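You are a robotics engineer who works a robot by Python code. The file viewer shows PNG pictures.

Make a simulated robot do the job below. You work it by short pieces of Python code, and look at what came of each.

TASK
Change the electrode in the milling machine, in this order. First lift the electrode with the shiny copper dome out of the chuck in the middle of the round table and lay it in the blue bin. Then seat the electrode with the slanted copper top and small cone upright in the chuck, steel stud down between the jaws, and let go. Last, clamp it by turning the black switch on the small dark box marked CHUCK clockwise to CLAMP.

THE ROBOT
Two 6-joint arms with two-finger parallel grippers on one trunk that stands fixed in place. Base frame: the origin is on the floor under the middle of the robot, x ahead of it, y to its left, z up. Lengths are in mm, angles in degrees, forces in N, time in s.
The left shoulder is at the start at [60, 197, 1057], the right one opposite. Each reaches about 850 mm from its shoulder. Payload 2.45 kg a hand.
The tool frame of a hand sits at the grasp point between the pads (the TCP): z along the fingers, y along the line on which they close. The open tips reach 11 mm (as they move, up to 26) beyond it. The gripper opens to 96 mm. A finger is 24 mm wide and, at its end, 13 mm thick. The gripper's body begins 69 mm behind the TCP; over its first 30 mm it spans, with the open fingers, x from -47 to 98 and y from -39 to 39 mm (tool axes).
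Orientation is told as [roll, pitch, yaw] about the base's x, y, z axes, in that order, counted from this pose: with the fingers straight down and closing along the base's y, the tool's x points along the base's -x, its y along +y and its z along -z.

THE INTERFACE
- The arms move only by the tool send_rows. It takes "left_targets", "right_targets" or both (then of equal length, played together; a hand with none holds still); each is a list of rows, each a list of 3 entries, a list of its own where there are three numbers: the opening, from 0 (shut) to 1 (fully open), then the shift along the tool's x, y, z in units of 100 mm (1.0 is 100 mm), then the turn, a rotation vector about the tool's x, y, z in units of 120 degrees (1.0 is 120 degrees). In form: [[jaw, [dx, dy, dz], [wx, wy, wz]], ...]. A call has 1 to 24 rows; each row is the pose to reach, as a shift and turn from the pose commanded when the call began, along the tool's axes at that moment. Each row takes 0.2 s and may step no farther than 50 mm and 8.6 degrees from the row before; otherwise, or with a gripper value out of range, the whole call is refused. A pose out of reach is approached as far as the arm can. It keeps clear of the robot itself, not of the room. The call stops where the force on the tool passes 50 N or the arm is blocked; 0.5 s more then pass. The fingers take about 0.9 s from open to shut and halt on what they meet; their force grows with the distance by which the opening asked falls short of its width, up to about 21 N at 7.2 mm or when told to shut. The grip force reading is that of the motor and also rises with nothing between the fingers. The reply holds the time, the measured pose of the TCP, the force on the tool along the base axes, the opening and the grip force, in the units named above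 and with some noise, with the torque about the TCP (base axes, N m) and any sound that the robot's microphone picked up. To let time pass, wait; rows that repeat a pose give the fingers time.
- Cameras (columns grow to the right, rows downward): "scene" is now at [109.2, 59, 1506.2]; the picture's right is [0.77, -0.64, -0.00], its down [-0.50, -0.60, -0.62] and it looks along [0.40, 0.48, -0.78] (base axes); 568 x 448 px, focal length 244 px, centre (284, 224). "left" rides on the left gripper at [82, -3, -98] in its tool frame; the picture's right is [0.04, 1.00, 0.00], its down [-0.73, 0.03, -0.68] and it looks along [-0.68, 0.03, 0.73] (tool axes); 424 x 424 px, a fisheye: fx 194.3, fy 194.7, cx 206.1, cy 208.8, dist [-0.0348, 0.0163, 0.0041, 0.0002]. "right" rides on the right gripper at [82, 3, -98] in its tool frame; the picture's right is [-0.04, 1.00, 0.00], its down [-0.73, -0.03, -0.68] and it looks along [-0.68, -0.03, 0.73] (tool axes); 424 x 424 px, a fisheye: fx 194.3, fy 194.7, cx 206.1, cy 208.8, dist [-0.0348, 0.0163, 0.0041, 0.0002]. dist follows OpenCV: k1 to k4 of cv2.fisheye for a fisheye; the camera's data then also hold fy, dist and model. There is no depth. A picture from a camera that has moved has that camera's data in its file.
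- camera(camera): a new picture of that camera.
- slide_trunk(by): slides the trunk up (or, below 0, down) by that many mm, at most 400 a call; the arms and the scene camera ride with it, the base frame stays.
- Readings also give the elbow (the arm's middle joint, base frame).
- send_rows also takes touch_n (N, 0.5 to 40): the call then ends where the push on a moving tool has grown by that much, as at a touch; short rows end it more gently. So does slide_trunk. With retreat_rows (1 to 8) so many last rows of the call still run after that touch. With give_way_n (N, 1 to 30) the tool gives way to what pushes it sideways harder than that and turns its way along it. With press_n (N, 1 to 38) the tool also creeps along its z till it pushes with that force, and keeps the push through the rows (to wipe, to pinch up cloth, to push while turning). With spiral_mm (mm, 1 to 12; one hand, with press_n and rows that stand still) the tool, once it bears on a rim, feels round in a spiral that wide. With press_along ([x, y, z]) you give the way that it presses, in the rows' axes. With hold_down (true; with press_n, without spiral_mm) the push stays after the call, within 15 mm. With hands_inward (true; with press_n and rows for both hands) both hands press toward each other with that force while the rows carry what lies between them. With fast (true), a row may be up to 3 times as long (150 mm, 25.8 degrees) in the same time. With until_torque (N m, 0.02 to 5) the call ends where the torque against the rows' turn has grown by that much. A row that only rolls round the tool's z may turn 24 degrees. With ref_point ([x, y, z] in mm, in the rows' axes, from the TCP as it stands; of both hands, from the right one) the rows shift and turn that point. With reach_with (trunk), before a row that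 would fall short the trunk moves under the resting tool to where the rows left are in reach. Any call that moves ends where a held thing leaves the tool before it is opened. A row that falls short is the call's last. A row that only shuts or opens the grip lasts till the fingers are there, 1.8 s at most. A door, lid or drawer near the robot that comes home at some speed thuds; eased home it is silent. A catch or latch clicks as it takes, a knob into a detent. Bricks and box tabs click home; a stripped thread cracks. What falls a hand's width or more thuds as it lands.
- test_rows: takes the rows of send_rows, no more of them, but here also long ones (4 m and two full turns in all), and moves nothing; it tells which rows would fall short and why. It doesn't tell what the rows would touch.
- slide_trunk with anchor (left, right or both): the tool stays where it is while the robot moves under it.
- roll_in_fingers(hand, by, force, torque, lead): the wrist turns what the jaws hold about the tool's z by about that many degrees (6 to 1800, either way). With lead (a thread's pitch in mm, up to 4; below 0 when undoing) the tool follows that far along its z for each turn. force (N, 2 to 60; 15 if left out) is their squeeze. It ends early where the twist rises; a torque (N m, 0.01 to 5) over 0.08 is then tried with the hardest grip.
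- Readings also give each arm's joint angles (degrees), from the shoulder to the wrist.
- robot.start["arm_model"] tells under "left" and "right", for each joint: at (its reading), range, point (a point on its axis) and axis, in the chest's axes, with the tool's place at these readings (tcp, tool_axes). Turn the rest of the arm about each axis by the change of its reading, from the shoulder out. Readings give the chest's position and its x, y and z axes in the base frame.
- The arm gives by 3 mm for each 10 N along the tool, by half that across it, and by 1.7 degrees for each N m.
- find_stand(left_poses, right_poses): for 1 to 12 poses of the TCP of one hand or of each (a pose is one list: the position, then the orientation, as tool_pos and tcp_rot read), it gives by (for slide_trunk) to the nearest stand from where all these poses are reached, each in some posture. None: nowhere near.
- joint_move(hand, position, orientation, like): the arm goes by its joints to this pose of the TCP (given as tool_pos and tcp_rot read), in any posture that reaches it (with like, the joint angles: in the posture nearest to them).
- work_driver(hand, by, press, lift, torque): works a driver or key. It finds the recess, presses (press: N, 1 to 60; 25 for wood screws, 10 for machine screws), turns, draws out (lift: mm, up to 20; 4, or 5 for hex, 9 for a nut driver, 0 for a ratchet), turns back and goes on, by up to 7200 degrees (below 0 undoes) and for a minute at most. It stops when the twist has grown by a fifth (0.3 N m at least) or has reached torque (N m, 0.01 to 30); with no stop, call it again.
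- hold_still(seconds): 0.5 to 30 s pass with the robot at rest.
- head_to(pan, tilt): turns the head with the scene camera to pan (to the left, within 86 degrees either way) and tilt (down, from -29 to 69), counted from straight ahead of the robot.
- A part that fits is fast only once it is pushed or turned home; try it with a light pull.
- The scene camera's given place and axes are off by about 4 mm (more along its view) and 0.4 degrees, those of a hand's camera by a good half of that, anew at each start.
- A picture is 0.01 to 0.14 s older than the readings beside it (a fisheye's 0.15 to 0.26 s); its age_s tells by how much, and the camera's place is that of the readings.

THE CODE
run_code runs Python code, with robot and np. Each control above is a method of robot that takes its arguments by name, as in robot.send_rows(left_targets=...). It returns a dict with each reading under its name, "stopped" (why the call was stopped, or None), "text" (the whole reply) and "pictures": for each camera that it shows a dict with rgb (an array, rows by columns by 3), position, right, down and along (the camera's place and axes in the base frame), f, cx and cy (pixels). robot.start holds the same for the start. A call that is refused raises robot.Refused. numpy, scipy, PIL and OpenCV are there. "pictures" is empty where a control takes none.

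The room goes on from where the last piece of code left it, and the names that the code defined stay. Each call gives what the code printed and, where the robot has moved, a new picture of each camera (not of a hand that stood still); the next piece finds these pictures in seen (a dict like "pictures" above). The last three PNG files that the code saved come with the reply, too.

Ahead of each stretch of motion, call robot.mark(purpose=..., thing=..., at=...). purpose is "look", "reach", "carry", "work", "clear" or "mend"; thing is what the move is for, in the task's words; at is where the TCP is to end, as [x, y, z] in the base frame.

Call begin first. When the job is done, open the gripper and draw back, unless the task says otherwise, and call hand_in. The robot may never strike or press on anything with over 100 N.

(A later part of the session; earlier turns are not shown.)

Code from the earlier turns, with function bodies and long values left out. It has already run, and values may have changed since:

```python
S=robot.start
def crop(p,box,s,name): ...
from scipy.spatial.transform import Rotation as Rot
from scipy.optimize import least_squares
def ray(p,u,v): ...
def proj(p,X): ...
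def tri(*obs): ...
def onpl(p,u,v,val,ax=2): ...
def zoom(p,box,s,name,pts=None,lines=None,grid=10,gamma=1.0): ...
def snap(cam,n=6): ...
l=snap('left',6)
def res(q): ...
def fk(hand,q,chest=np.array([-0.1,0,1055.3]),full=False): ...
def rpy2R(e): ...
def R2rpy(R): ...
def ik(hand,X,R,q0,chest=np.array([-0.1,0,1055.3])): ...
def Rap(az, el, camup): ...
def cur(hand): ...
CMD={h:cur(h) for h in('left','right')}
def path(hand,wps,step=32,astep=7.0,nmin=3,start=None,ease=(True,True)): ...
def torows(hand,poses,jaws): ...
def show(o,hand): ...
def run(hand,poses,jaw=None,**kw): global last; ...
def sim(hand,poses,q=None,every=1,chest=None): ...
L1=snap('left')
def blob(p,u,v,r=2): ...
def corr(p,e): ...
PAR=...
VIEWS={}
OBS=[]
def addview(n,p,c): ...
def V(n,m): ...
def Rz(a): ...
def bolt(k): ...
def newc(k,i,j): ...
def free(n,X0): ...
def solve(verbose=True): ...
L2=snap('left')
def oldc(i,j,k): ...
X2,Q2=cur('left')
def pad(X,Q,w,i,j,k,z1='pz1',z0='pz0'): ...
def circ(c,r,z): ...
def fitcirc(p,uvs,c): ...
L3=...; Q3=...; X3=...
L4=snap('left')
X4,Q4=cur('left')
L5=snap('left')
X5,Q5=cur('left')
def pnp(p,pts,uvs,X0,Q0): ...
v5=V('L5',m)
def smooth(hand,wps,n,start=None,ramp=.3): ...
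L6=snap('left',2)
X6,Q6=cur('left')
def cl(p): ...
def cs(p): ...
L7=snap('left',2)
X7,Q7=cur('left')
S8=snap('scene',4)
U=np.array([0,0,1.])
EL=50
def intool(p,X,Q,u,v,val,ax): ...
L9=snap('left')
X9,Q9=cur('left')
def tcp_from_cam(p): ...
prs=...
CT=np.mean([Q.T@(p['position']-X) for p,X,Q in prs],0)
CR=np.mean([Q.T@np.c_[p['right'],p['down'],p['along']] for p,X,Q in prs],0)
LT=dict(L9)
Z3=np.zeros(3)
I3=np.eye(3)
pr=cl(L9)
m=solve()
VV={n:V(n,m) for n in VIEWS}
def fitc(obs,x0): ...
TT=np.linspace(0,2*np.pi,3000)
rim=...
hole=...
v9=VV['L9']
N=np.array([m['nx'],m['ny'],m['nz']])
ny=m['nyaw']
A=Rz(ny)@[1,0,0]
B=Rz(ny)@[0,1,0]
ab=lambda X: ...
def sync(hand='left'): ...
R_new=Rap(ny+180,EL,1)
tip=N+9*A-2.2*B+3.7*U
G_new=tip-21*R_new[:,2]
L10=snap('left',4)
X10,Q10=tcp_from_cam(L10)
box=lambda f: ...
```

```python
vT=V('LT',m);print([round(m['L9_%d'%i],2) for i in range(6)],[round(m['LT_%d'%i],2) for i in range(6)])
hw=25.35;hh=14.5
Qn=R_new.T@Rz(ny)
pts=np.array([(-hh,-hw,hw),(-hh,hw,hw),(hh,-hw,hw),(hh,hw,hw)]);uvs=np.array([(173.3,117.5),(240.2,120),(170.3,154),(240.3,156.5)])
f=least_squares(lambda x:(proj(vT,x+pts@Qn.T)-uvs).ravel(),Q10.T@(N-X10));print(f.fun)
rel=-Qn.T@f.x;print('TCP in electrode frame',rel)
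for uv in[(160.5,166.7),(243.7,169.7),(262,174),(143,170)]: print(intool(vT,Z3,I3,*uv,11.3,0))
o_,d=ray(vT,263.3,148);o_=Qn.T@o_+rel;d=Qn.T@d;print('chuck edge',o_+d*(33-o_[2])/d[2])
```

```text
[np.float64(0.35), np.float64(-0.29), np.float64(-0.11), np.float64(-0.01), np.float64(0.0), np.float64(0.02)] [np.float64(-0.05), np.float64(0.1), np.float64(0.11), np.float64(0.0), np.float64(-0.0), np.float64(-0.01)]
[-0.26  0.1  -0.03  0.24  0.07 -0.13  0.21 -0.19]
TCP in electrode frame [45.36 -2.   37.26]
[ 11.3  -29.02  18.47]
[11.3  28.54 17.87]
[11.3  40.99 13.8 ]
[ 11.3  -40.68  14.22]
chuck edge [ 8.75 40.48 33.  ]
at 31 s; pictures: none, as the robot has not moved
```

```python
G2=G_new-.5*A-.3*B-.6*U
robot.mark(purpose='reach',thing='electrode with the slanted copper top and small cone',at=G2.tolist())
o=run('left',path('left',[(G2,R_new)],step=7),touch_n=6)
if not o['stopped'] and np.linalg.norm(o['left_wrist_force'])<4:
    o=run('left',[(G2+1.5*B,R_new)],jaw=0.)
L11=snap('left',4);X11,Q11=tcp_from_cam(L11);print(ab(X11),R2rpy(Q11))
zoom(cl(L11),(130,90,290,250),7,'a.png',gamma=.7,lines=box(newc))
```

```text
t 32.8 stopped None {'tool_pos': [154.3, 770.7, 970.4], 'tcp_rot': [0.2, 40.2, -39.4], 'wrist_force': [0.3, -1.2, 2.4], 'wrist_torque': [0.06, -0.05, -0.07], 'gripper_width': 58.8, 'finger_force': 0.3, 'joint angles': [64.4, 27.2, 0.0, 77.3, -57.5, 59.7, -74.2], 'elbow': [139.4, 451.0, 1263.7], "left joints allow a turn about the tool's z of": [90.0, -240.0]} chest [0.3, -0.2, 1056.1]
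t 33.7 stopped None {'tool_pos': [154.2, 771.0, 971.0], 'tcp_rot': [0.3, 40.3, -39.6], 'wrist_force': [2.1, 1.3, 4.1], 'wrist_torque': [-0.1, 0.02, 0.1], 'gripper_width': 51.1, 'finger_force': 20.4, 'joint angles': [64.4, 27.3, 0.0, 77.0, -57.5, 59.7, -74.4], 'elbow': [139.4, 451.0, 1263.7], "left joints allow a turn about the tool's z of": [90.0, -240.0]} chest [0.5, -0.1, 1056.1]
[23.53 -1.12 19.39] [  0.22  40.28 -39.67]
at 34 s; pictures: scene, left, a.png
```

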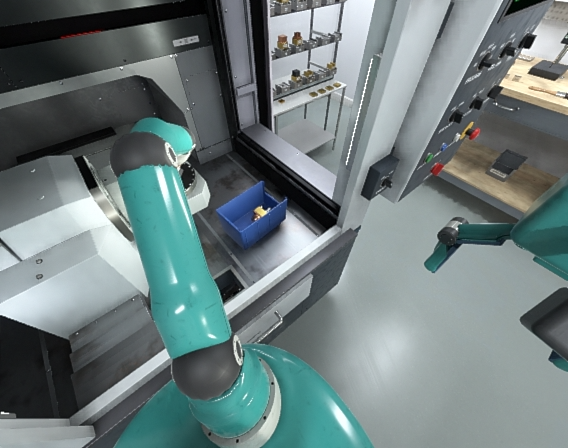

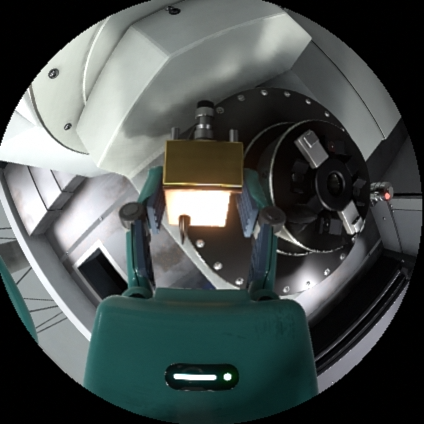

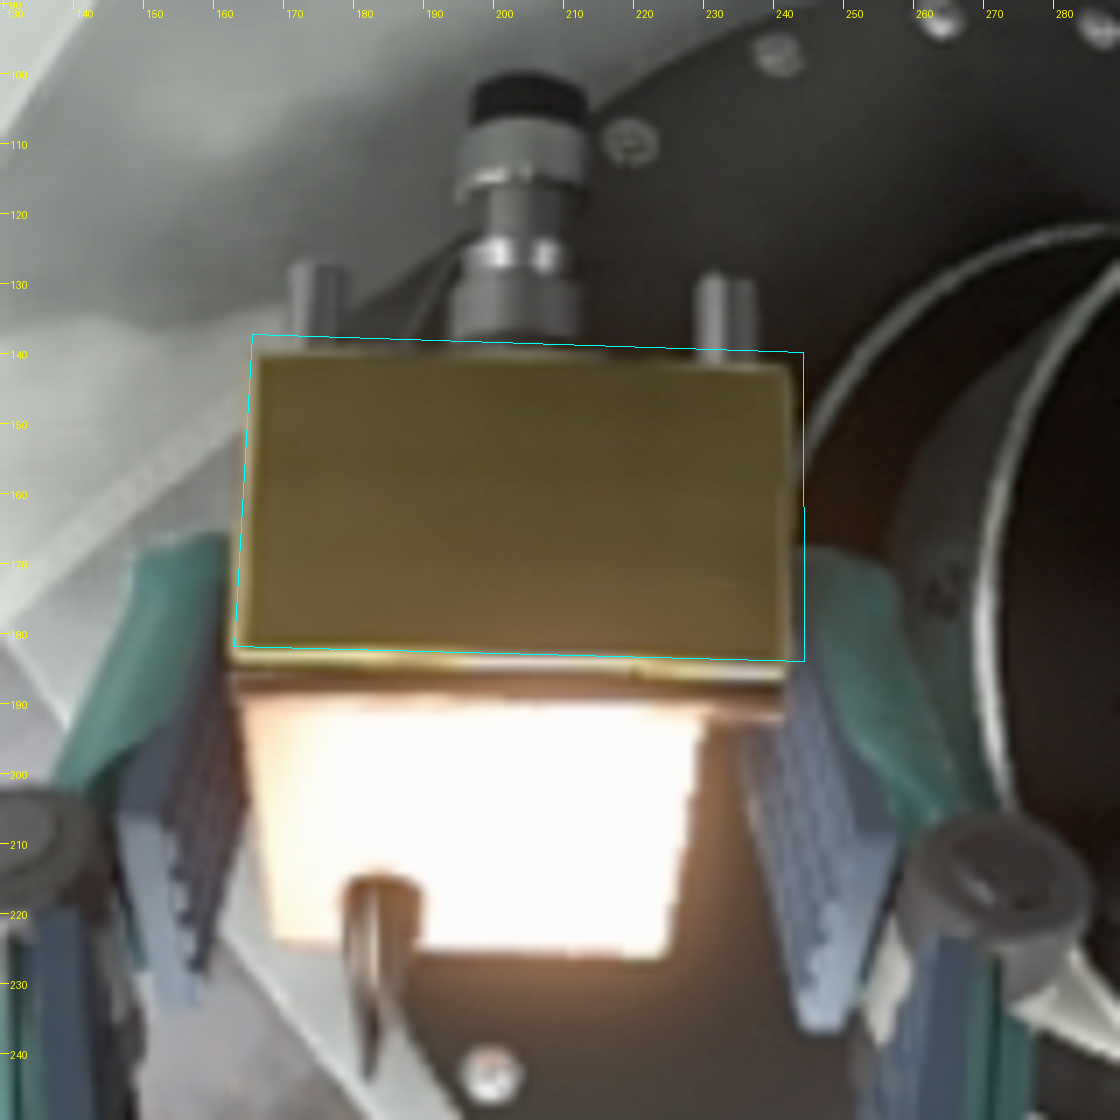

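```python
robot.mark(purpose='carry',thing='electrode with the slanted copper top and small cone',at=[200,830,1035])
Xc=CMD['left'][0]
o=run('left',smooth('left',[(Xc+25*U+3*A-2*B,R_new),(Xc+55*U+12*A-8*B,R_new)],7))
L12=snap('left',4);X12,Q12=tcp_from_cam(L12)
zoom(cl(L12),(130,90,290,250),7,'a.png',gamma=.7)
F=np.array(o['left_wrist_force']);T=np.array(o['left_wrist_torque']);print('com offset',Rz(ny).T@np.cross(F,T)/(F@F)*1000)
```

```text
max step 10.3 0.0
t 36.2 stopped None {'tool_pos': [158.0, 757.9, 1024.1], 'tcp_rot': [-0.1, 39.9, -39.9], 'wrist_force': [0.0, -0.6, -10.4], 'wrist_torque': [-0.11, -0.11, 0.02], 'gripper_width': 51.1, 'finger_force': 21.1, 'joint angles': [62.2, 21.7, 0.0, 76.5, -54.6, 65.0, -79.2], 'elbow': [130.9, 431.4, 1290.7], "left joints allow a turn about the tool's z of": [90.0, -250.0]} chest [0.4, 1.5, 1054.7]
com offset [-14.93   1.34  -0.61]
at 36 s; pictures: scene, left, a.png
```

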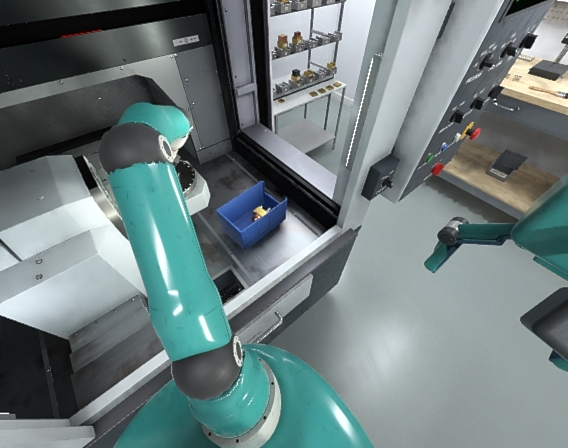

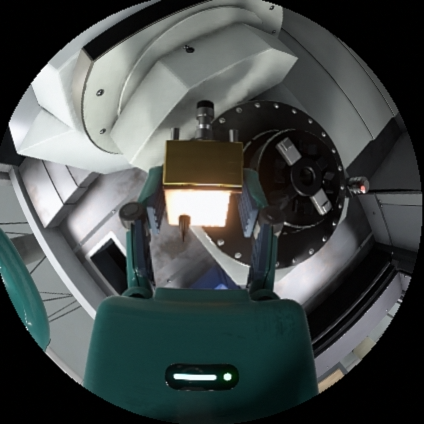

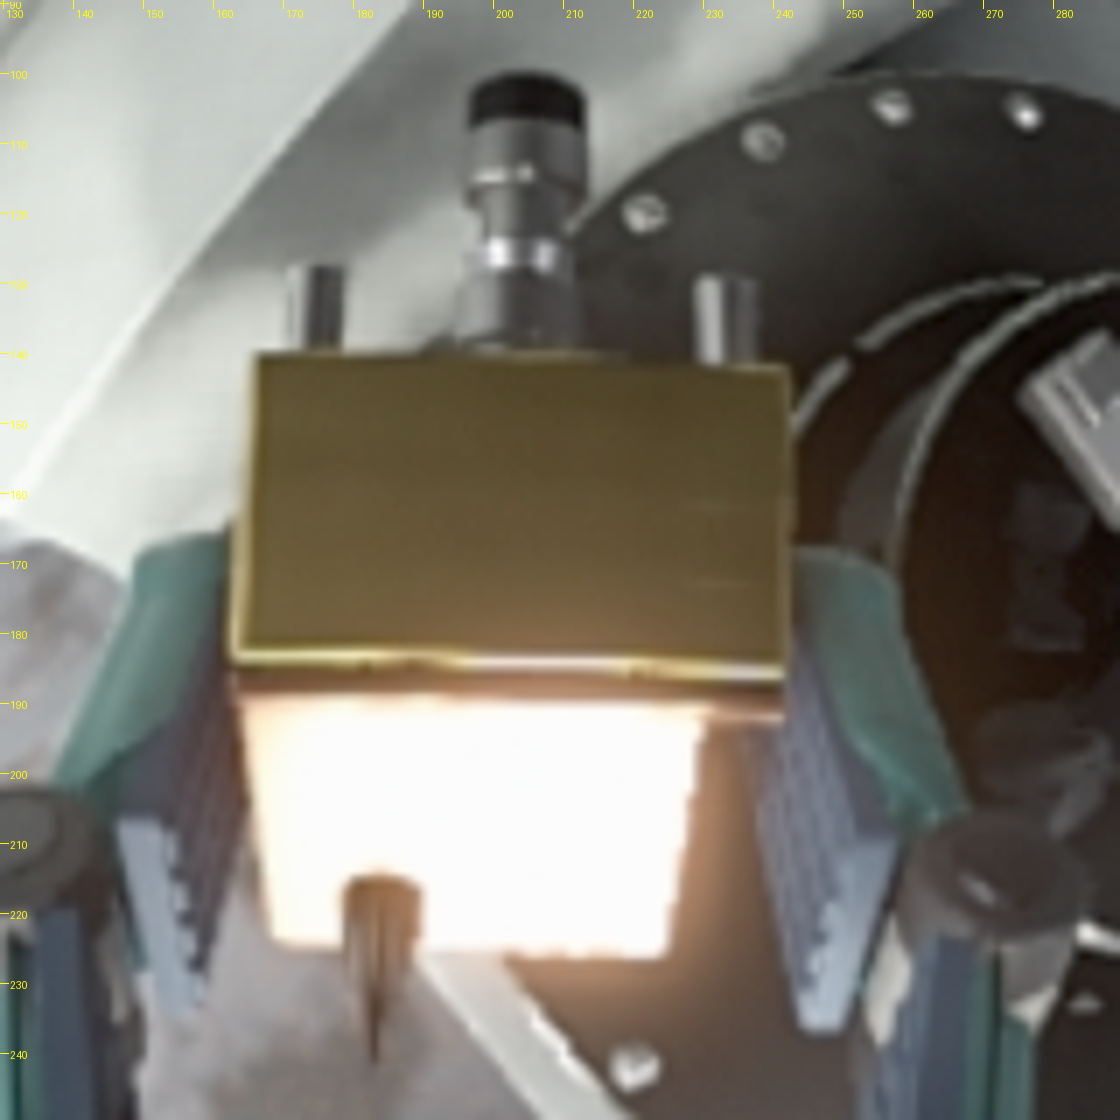

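```python
Qn=Q11.T@Rz(ny)
uvs=np.array([(165.3,139.7),(242.6,141.8),(162.2,183.8),(241.8,186.3)])
f=least_squares(lambda x:(proj(vT,x+pts@Qn.T)-uvs).ravel(),Q11.T@(N-X11));Nt=f.x;print(f.fun,'TCP in el',-Qn.T@Nt)
studT=Nt+Qn@[-56.5,0,0]
R_ins=Rap(90.2,40.3,0);print('axis',R_ins@Qn)
BORE=np.array([200.1,849.6,992.7]);SEAT=np.array([200.1,849.6,1011.2])-R_ins@Nt;print(SEAT)
p9=smooth('left',[((172,735,1075),Rap(-7,108,0)),((183,730,1100),Rap(25,86,0)),((193,770,1112),Rap(58,63,0)),(SEAT+[0,0,68],R_ins)],24,ramp=.17)
q=sim('left',p9,every=2)
for X,Q in p9[::2]+p9[-1:]: print((X+Q@studT).round(),(X+Q@[100,0,-100]).round())
print(robot.test_rows(left_targets=torows('left',p9,[0]*len(p9)))['text'])
```

```text
[-0.51  0.14 -0.22  0.44  0.18 -0.07  0.52 -0.47] TCP in el [22.47 -0.27 21.99]
axis [[-0. -1.  0.]
 [ 0. -0. -1.]
 [ 1. -0.  0.]]
[ 200.3   827.61 1033.68]
max step 11.5 7.5
0 [ 157.  758. 1029.] [ 62.  22.   0.  75. -53.  66. -79.] 0.0 [ 133.  431. 1288.  267.  670. 1201.]
2 [ 162.  749. 1044.] [ 63.  23.   0.  68. -45.  73. -80.] 0.0 [ 134.  435. 1284.  266.  685. 1228.]
4 [ 167.  740. 1062.] [ 64.  25.   0.  55. -34.  84. -78.] 0.0 [ 136.  446. 1272.  256.  707. 1263.]
6 [ 173.  735. 1077.] [ 67.  29.   0.  42. -24.  94. -74.] 0.0 [ 135.  461. 1254.  236.  728. 1289.]
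8 [ 177.  732. 1088.] [ 70.  28.   0.  41. -15.  95. -65.] 0.0 [ 124.  460. 1259.  210.  730. 1307.]
10 [ 181.  730. 1097.] [ 73.  25.   0.  44.  -6.  91. -55.] 0.0 [ 109.  452. 1272.  182.  727. 1318.]
12 [ 185.  733. 1103.] [ 76.  19.   0.  53.   1.  81. -45.] 0.0 [  95.  433. 1296.  159.  712. 1322.]
14 [ 189.  748. 1109.] [ 77.  15.   0.  61.   4.  70. -36.] 0.0 [  87.  417. 1311.  146.  698. 1321.]
16 [ 193.  768. 1112.] [ 78.  12.   0.  67.   6.  57. -26.] 0.0 [  82.  405. 1321.  140.  686. 1311.]
18 [ 196.  787. 1111.] [75. 10.  0. 75. -1. 41. -9.] 0.0 [  83.  392. 1331.  154.  668. 1294.]
20 [ 198.  809. 1107.] [ 72.  10.   0.  80. -23.  29.  21.] 0.0 [  89.  392. 1330.  178.  659. 1269.]
22 [ 200.  825. 1102.] [ 69.  12.   0.  82. -46.  26.  50.] 0.0 [  97.  400. 1324.  198.  658. 1248.]
23 [ 200.  828. 1102.] [ 69.  12.   0.  82. -50.  26.  55.] 0.0 [  98.  402. 1322.  201.  659. 1245.]
[  96.  806. 1005.] [ 146.  766. 1170.]
[  96.  788. 1013.] [ 136.  761. 1182.]
[ 101.  762. 1020.] [ 121.  751. 1195.]
[ 109.  741. 1025.] [ 106.  740. 1201.]
[ 122.  726. 1028.] [  94.  718. 1201.]
[ 138.  716. 1029.] [  87.  695. 1197.]
[ 154.  715. 1029.] [  89.  672. 1187.]
[ 170.  733. 1031.] [ 100.  659. 1175.]
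[ 186.  758. 1031.] [ 119.  656. 1158.]
[ 194.  788. 1029.] [ 145.  657. 1137.]
[ 199.  821. 1026.] [ 176.  669. 1112.]
[ 200.  846. 1023.] [ 198.  684. 1093.]
[ 200.  850. 1023.] [ 201.  687. 1090.]
every row is in reach
at 36 s; pictures: scene
```

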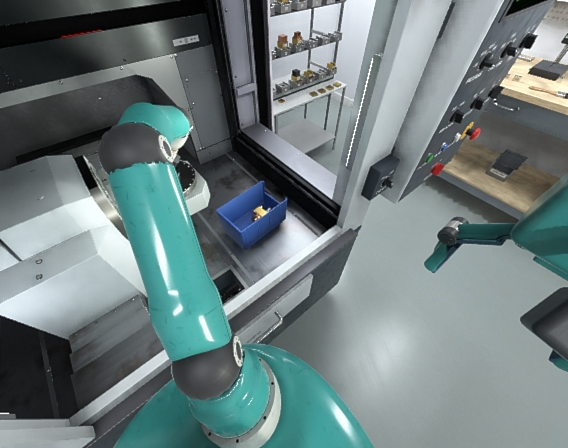

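```python
p9=smooth('left',[((200,730,1068),Rap(-7,107,0)),((208,728,1095),Rap(27,84,0)),((204,775,1111),Rap(60,61,0)),(SEAT+[0,0,68],R_ins)],24,ramp=.17)
q=sim('left',p9,every=3)
print([(X+Q@studT).round().tolist() for X,Q in p9[:6]+p9[-7:]])
t=robot.test_rows(left_targets=torows('left',p9,[0]*len(p9)))['text'];print(t)
if t.startswith('every row'):
    robot.mark(purpose='carry',thing='electrode with the slanted copper top and small cone',at=SEAT.tolist())
    o=run('left',p9)
    L13=snap('left',6);X13,Q13=tcp_from_cam(L13);print(X13,R2rpy(Q13))
    zoom(cl(L13),(130,20,290,250),5,'a.png',gamma=.7)
    zoom(cl(L13),(135,15,285,145),9,'b.png',gamma=.55,lines=[circ(rim[0],rim[0][3],rim[0][2]),circ(hole[0],hole[0][3],hole[0][2])])
```

```text
max step 14.0 7.5
0 [ 159.  757. 1029.] [ 62.  22.   0.  75. -53.  66. -79.] 0.0 [ 134.  431. 1288.  268.  670. 1200.]
3 [ 183.  740. 1048.] [ 61.  25.   0.  61. -39.  79. -78.] 0.0 [ 143.  440. 1275.  279.  691. 1242.]
6 [ 201.  730. 1069.] [ 64.  31.   0.  41. -24.  95. -72.] 0.0 [ 148.  461. 1248.  262.  723. 1282.]
9 [ 206.  728. 1085.] [ 68.  27.   0.  42. -11.  93. -57.] 0.0 [ 128.  457. 1261.  221.  725. 1306.]
12 [ 208.  730. 1098.] [ 73.  19.   0.  54.  -0.  80. -43.] 0.0 [ 102.  433. 1294.  180.  709. 1317.]
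15 [ 205.  757. 1109.] [ 76.  14.   0.  64.   4.  62. -29.] 0.0 [  88.  411. 1316.  156.  690. 1314.]
18 [ 203.  789. 1110.] [75. 10.  0. 75. -2. 41. -8.] 0.0 [  85.  395. 1329.  160.  670. 1293.]
21 [ 201.  819. 1105.] [ 70.  11.   0.  81. -36.  27.  38.] 0.0 [  94.  397. 1326.  191.  658. 1257.]
23 [ 200.  828. 1102.] [ 69.  12.   0.  82. -50.  26.  55.] 0.0 [  98.  402. 1322.  201.  659. 1245.]
[[97.0, 806.0, 1005.0], [102.0, 798.0, 1007.0], [109.0, 786.0, 1009.0], [117.0, 771.0, 1012.0], [125.0, 758.0, 1014.0], [132.0, 746.0, 1015.0], [201.0, 774.0, 1029.0], [202.0, 790.0, 1028.0], [202.0, 806.0, 1027.0], [202.0, 823.0, 1026.0], [201.0, 837.0, 1024.0], [201.0, 846.0, 1023.0], [200.0, 850.0, 1023.0]]
every row is in reach
t 41.8 stopped None {'tool_pos': [202.3, 825.7, 1097.2], 'tcp_rot': [0.6, -49.5, 89.5], 'wrist_force': [0.4, -0.1, -11.0], 'wrist_torque': [-0.23, -0.03, -0.03], 'gripper_width': 51.1, 'finger_force': 20.7, 'joint angles': [68.9, 12.5, 0.0, 81.7, -50.3, 26.3, 54.6], 'elbow': [101.1, 401.8, 1321.0], "left joints allow a turn about the tool's z of": [220.0, -110.0]} chest [0.4, 1.5, 1054.6]
[ 202.61  827.44 1097.89] [  0.7  -49.52  89.47]
at 42 s; pictures: scene, left, a.png, b.png
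```

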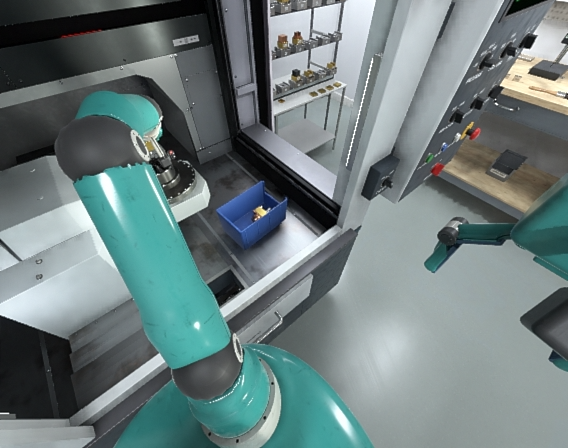

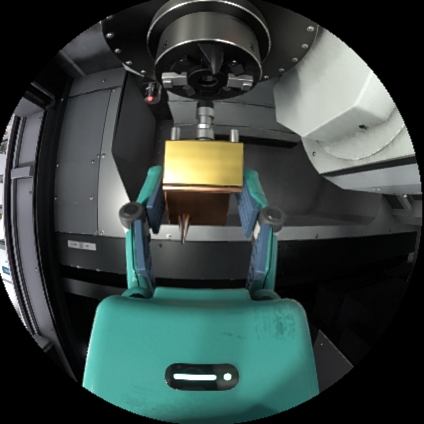

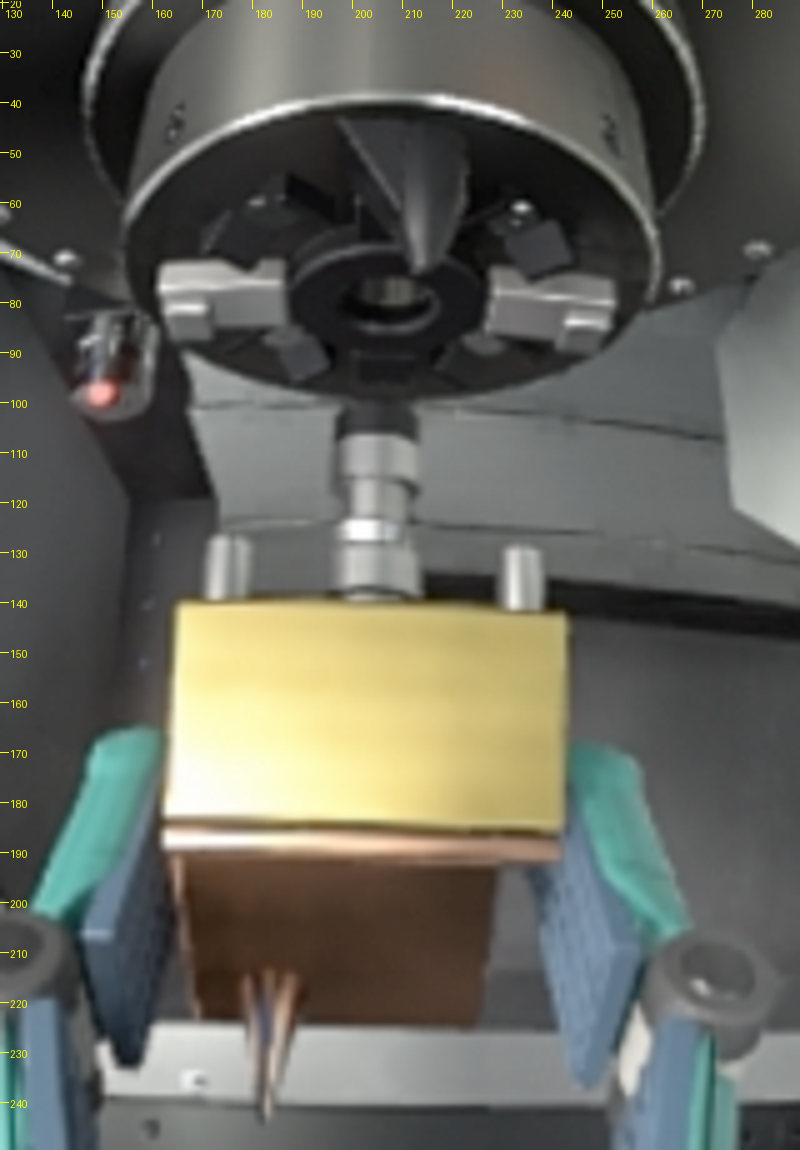

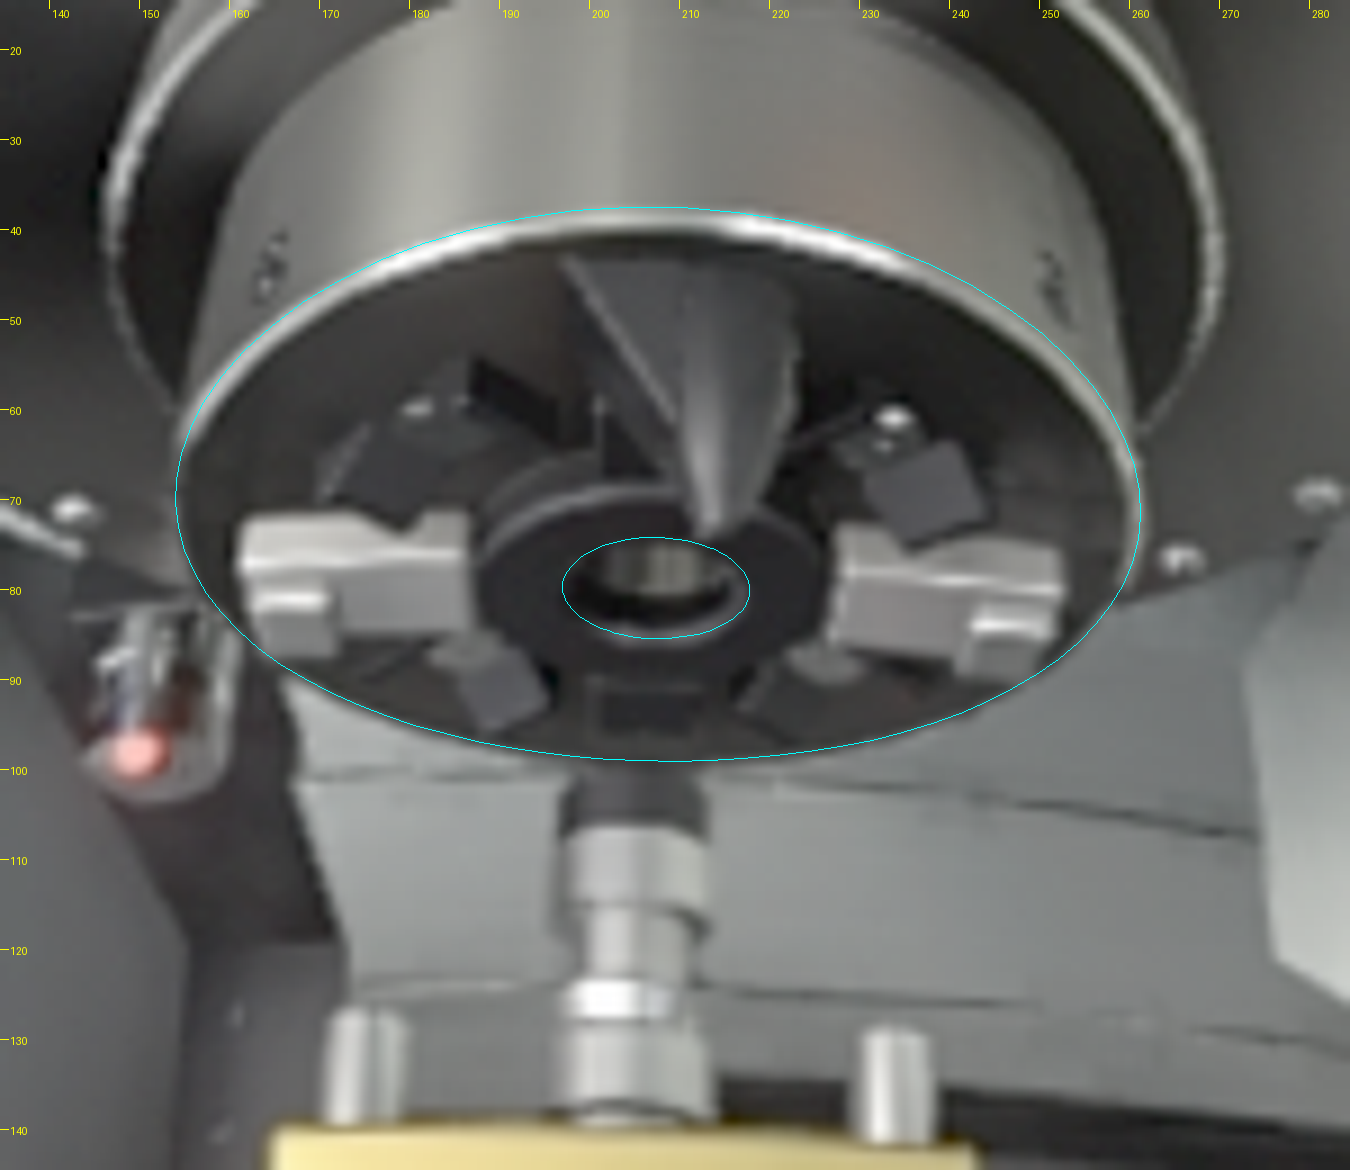

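```python
from scipy.ndimage import map_coordinates
def edge(p,u,v,du,dv,chan,half=4):
    t=np.linspace(-half,half,8*half+1);g=chan(p['rgb'].astype(float))
    y=np.mean([map_coordinates(g,[v+dv*t+k*du,u+du*t+k*dv],order=1) for k in(-1,0,1)],0)
    d=np.abs(np.gradient(y));d=np.clip(d-.4*d.max(),0,None);tt=(d*t).sum()/d.sum();return u+du*tt,v+dv*tt
lum=lambda a:(a[...,0]/255)**2.2
def front(p,rows,ul,ur,ys):
    L=[edge(p,np.interp(v,[rows[0],rows[-1]],ul),v,1,0,lum,3) for v in rows];Rr=[edge(p,np.interp(v,[rows[0],rows[-1]],ur),v+2.5,1,0,lum,3) for v in rows]
    print(np.round([a[0] for a in L],2),np.round([a[0] for a in Rr],2))
    for y in ys:
        a=np.array([onpl(p,*e,y,1) for e in L]);b=np.array([onpl(p,*e,y,1) for e in Rr]);print(y,'w',(a[:,0]-b[:,0]).round(2),'cx',((a[:,0]+b[:,0])/2).round(2))
front(VV['L4'],[165,175,185,195,203],(154.8,154),(251.8,250),[823,824,825])
front(VV['L2'],[124,130,136,142],(179.3,178.2),(239,238.6),[823,824,825])
addview('L13',L13,'l')
pr=cl(L13)
for uv in[(142.6,71.2),(265.8,76.6),(281,69.3)]+[blob(L13,*b) for b in[(129.5,62),(118,51),(111,37),(295,58),(305,45),(311,29)]]:
    d=[np.linalg.norm(proj(pr,bolt(k)(m))-uv) for k in range(24)];k=int(np.argmin(d));print(k,round(d[k],1),end='; ')
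    if d[k]<2.2: OBS.append(('L13',bolt(k),np.array(uv),.6))
OBS[:]=[ob for ob in OBS if not(ob[0]=='L9' and tuple(ob[2]) in((323.3,181),(272,108.5)))]
for fn,uv in[(free('pin',Z3),(214,73.3)),(free('jawP',Z3),(161.2,77)),(free('jawM',Z3),(252.7,80)),(free('red',Z3),(149.8,98))]: OBS.append(('L13',fn,np.array(uv),.5))
m=solve(False);VV={n:V(n,m) for n in VIEWS};vT=VV['LT'];v13=VV['L13']
print();print({k:round(m[k],2) for k in m if k.startswith(('L13','t','o','l','jaw'))})
front(v13,[146,153,160,170,178],(164.7,162.3),(242.7,242),[823,824,825,826])
rim13=fitc([('L13',[(206,39.2),(222,40),(240,45.5),(254,57),(260.3,69),(185,41.5),(168,49),(157,60.5)]),('L9',[(252.8,140),(255.5,118),(266,103.5),(281,97.8),(257.5,159),(267.5,174.5),(283.3,188),(303,194),(322,189)])],[200.5,851,986,47.5]);print(rim13)
print('hole',[onpl(v13,u,v,992.5) for u,v in((196.8,80),(217.5,80.5),(207,74.6),(207,86.2))])
print('stud',X13+Q13@studT,[onpl(v13,u,v,849.5,1) for u,v in((196.5,104),(213,104.5),(204.7,100))])
print('top edge',onpl(v13,165,139.7,824.5,1),onpl(v13,243,142,824.5,1),'axis',Q13@Qn)
```

```text
[155.6  155.46 155.1  154.79 154.7 ] [251.69 250.52 250.32 249.84 248.8 ]
823 w [49.23 48.66 48.82 48.92 48.62] cx [200.04 200.2  200.16 200.19 200.35]
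824 w [49.73 49.16 49.32 49.42 49.12] cx [200.03 200.19 200.15 200.17 200.33]
825 w [50.24 49.65 49.82 49.92 49.62] cx [200.01 200.17 200.13 200.16 200.32]
[180.15 180.01 179.41 179.  ] [238.09 238.09 238.26 238.19]
823 w [49.03 48.89 49.31 49.4 ] cx [200.23 200.12 200.13 200.16]
824 w [49.34 49.2  49.62 49.71] cx [200.21 200.1  200.11 200.15]
825 w [49.64 49.5  49.92 50.02] cx [200.2  200.08 200.1  200.13]
2 0.4; 9 0.4; 10 0.6; 1 0.7; 0 0.4; 23 0.6; 11 0.9; 12 0.6; 13 0.8; 
{'tx': np.float64(200.39), 'ty': np.float64(850.19), 'tz': np.float64(927.25), 'oyaw': np.float64(0.44), 'ow': np.float64(25.33), 'oz0': np.float64(996.59), 'oh': np.float64(29.03), 'l0': np.float64(1.6), 'l1': np.float64(0.82), 'l2': np.float64(2.8), 'l3': np.float64(0.05), 'l4': np.float64(0.43), 'l5': np.float64(0.1), 'odx': np.float64(-0.25), 'ody': np.float64(-0.69), 'jawPx': np.float64(240.46), 'jawPy': np.float64(844.8), 'jawPz': np.float64(992.18), 'jawMx': np.float64(160.28), 'jawMy': np.float64(844.28), 'jawMz': np.float64(991.98), 'L13_0': np.float64(0.1), 'L13_1': np.float64(-0.42), 'L13_2': np.float64(0.03), 'L13_3': np.float64(0.01), 'L13_4': np.float64(-0.01), 'L13_5': np.float64(-0.01)}
[165.11 164.51 164.43 163.91 162.83] [242.5  242.29 242.01 241.97 241.99]
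823 w [49.76 49.68 49.27 49.26 49.78] cx [201.86 202.01 202.02 202.05 202.27]
824 w [50.18 50.09 49.68 49.67 50.2 ] cx [201.84 201.99 202.01 202.03 202.26]
825 w [50.59 50.51 50.09 50.08 50.61] cx [201.82 201.98 201.99 202.02 202.25]
826 w [51.01 50.92 50.5  50.49 51.03] cx [201.81 201.96 201.98 202.01 202.23]
(array([199.74, 848.07, 988.47,  46.96]), array([0.5, 0.1, 0.4, 0.8, 1. , 0.2, 0.4, 0.2, 0.1, 0.3, 0.7, 0.1, 0.5, 0.1, 0.1, 0.3, 0.2]))
hole [array([209.25, 850.35, 992.5 ]), array([191.04, 849.95, 992.5 ]), array([200.61, 841.49, 992.5 ]), array([199.89, 860.51, 992.5 ])]
stud [ 202.08  849.16 1018.85] [array([ 208.46,  849.5 , 1019.18]), array([ 194.83,  849.5 , 1019.19]), array([ 201.79,  849.5 , 1014.94])]
top edge [ 227.39  824.5  1059.88] [ 176.23  824.5  1060.03] axis [[ 0. -1. -0.]
 [ 0.  0. -1.]
 [ 1.  0.  0.]]
at 42 s; pictures: none, as the robot has not moved
```

```python
Ee=Q13@Qn;Et=Rz(.3)@np.array([[0,-1,0],[0,0,-1],[1,0,0.]]);dR=Et@Ee.T;print(Rot.from_matrix(dR).as_rotvec(degrees=True))
Xc,Qc=CMD['left'];Qd=dR@Qc
stud0=Xc+Qc@studT;off=np.array([-1.7,1.9,0])
dz=np.cumsum([2,4,5,5,4,3,2,2,2,2,3,4,5,5,5,4,3,2,2,2,2]);print(dz)
p10=[]
for i,d in enumerate(dz):
    k=min(1,(i+1)/3);Qi=Rot.from_rotvec(k*Rot.from_matrix(dR).as_rotvec()).as_matrix()@Qc
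    p10.append((stud0+k*off-[0,0,d]-Qi@studT,Qi))
robot.mark(purpose='carry',thing='electrode with the slanted copper top and small cone',at=[200.5,829,1034])
o=run('left',p10,touch_n=8);print(o['text'][-400:])
L14=snap('left',6);X14,Q14=tcp_from_cam(L14);print(X14,R2rpy(Q14))
oldbox=[np.array([oldc(i,-1,k)(m) for i,k in[(1,0),(1,1),(-1,1),(-1,0),(1,0)]])]
zoom(cl(L14),(130,80,290,250),7,'a.png',gamma=.6,lines=oldbox)
```

```text
[ 0.2  -0.24  0.46]
[ 2  6 11 16 20 23 25 27 29 31 34 38 43 48 53 57 60 62 64 66 68]
t 47.0 stopped stopped in row 21 (left hand): the force on the tool changed by as much as was asked; the commanded pose now lies on the row's line, as far along as the tool got {'tool_pos': [200.7, 827.9, 1033.8], 'tcp_rot': [0.0, -50.0, 90.4], 'wrist_force': [0.8, 3.2, -5.4], 'wrist_torque': [-0.04, 0.04, -0.08], 'gripper_width': 51.1, 'finger_force': 21.0, 'joint angles': [70.2, 16.7, 0.0, 87.9, -71.9, 19.8, 78.1], 'elbow': [102.3, 422.7, 1308.4], "left joints allow a turn about the tool's z of": [250.0, -90.0]} chest [0.4, 1.5, 1054.6]
{'stopped in row 21 (left hand)': "the force on the tool changed by as much as was asked; the commanded pose now lies on the row's line, as far along as the tool got"}
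 allow a turn about the tool's z of: [250.0, -90.0]
trunk travel left (down, up): [-532.0, 58.0]
chest position: [0.4, 1.5, 1054.6]
chest axes: [[1.0, 0.0, -0.0005], [0.0, 1.0, -0.0011], [0.0005, 0.0011, 1.0]]
head pan, tilt: [50.5, 51.5]
stopped in row 21 (left hand): the force on the tool changed by as much as was asked; the commanded pose now lies on the row's line, as far along as the tool got
[ 200.63  828.92 1034.04] [ -0.09 -49.91  90.47]
at 47 s; pictures: scene, left, a.png
```

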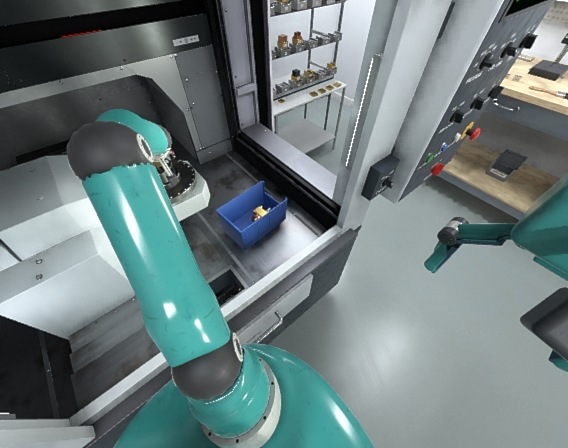

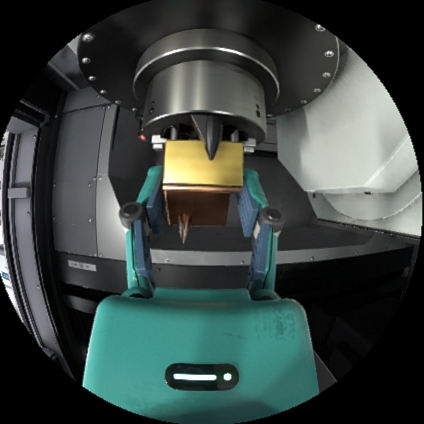

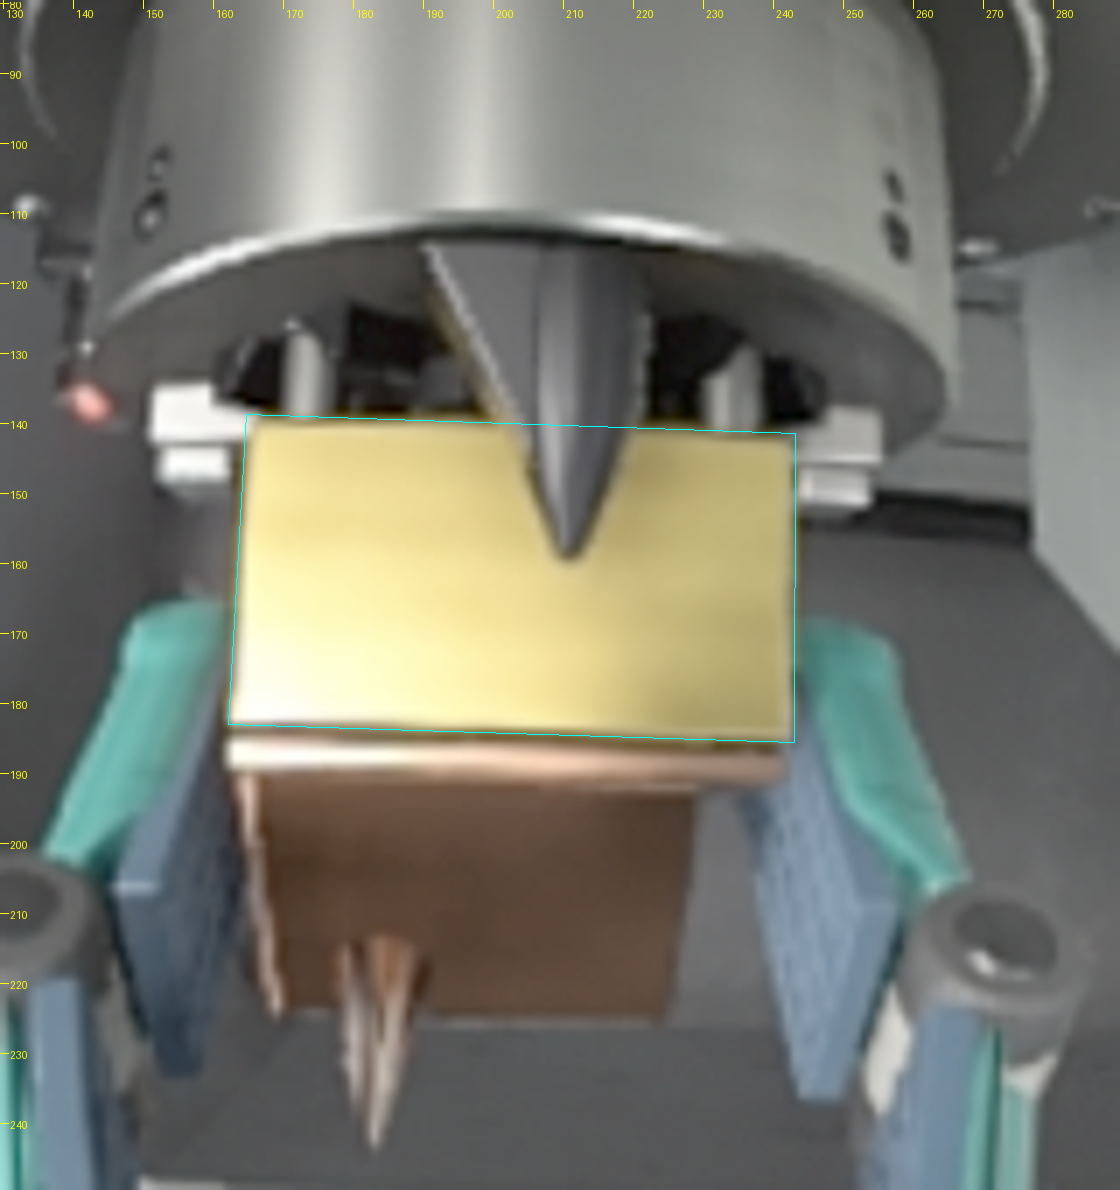

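```python
CMD['left']=(X14,Q14)
robot.mark(purpose='carry',thing='electrode with the slanted copper top and small cone',at=(X14-[0,0,2.5]).tolist())
o=run('left',[(X14+[0,.4,-2.5],Q14)])
Xh=tcp_from_cam(robot.camera(camera='left')['pictures']['left'])[0];print(Xh)
BACK=X14+[0,-62,48]
robot.mark(purpose='clear',thing='electrode with the slanted copper top and small cone',at=BACK.tolist())
pb=[CMD['left']]+path('left',[(BACK,Q14)],step=24)
o=run('left',pb,jaw=[.76]*len(pb));print([x for x in o['text'].split('\n') if 'sound' in x or 'heard' in x])
L15=snap('left',6);X15,Q15=tcp_from_cam(L15);print(X15,R2rpy(Q15))
zoom(cl(L15),(140,50,280,190),8,'a.png',gamma=.6,lines=oldbox)
S15=snap('scene',4)
zoom(S15,(320,90,470,250),7,'b.png',gamma=.6)
```

```text
t 47.3 stopped None {'tool_pos': [200.7, 827.9, 1033.8], 'tcp_rot': [0.0, -50.0, 90.4], 'wrist_force': [1.1, 2.0, -2.8], 'wrist_torque': [-0.17, 0.08, 0.0], 'gripper_width': 51.1, 'finger_force': 20.5, 'joint angles': [70.2, 16.9, 0.0, 87.8, -71.7, 19.9, 77.9], 'elbow': [103.3, 419.7, 1306.9], "left joints allow a turn about the tool's z of": [250.0, -90.0]} chest [1.2, 1.4, 1055.2]
[ 200.62  828.92 1034.04]
t 50.8 stopped None {'tool_pos': [200.5, 766.2, 1080.8], 'tcp_rot': [0.0, -49.9, 90.3], 'wrist_force': [-0.4, -0.3, 1.1], 'wrist_torque': [0.01, 0.01, 0.02], 'gripper_width': 73.0, 'finger_force': 0.1, 'joint angles': [66.1, 4.5, 0.0, 99.6, -72.4, 23.8, 79.8], 'elbow': [85.5, 364.6, 1348.6], "left joints allow a turn about the tool's z of": [250.0, -90.0]} chest [1.2, 1.1, 1055.2]
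[]
[ 199.88  766.92 1081.7 ] [ -0.02 -49.94  90.4 ]
at 51 s; pictures: scene, left, a.png, b.png
```

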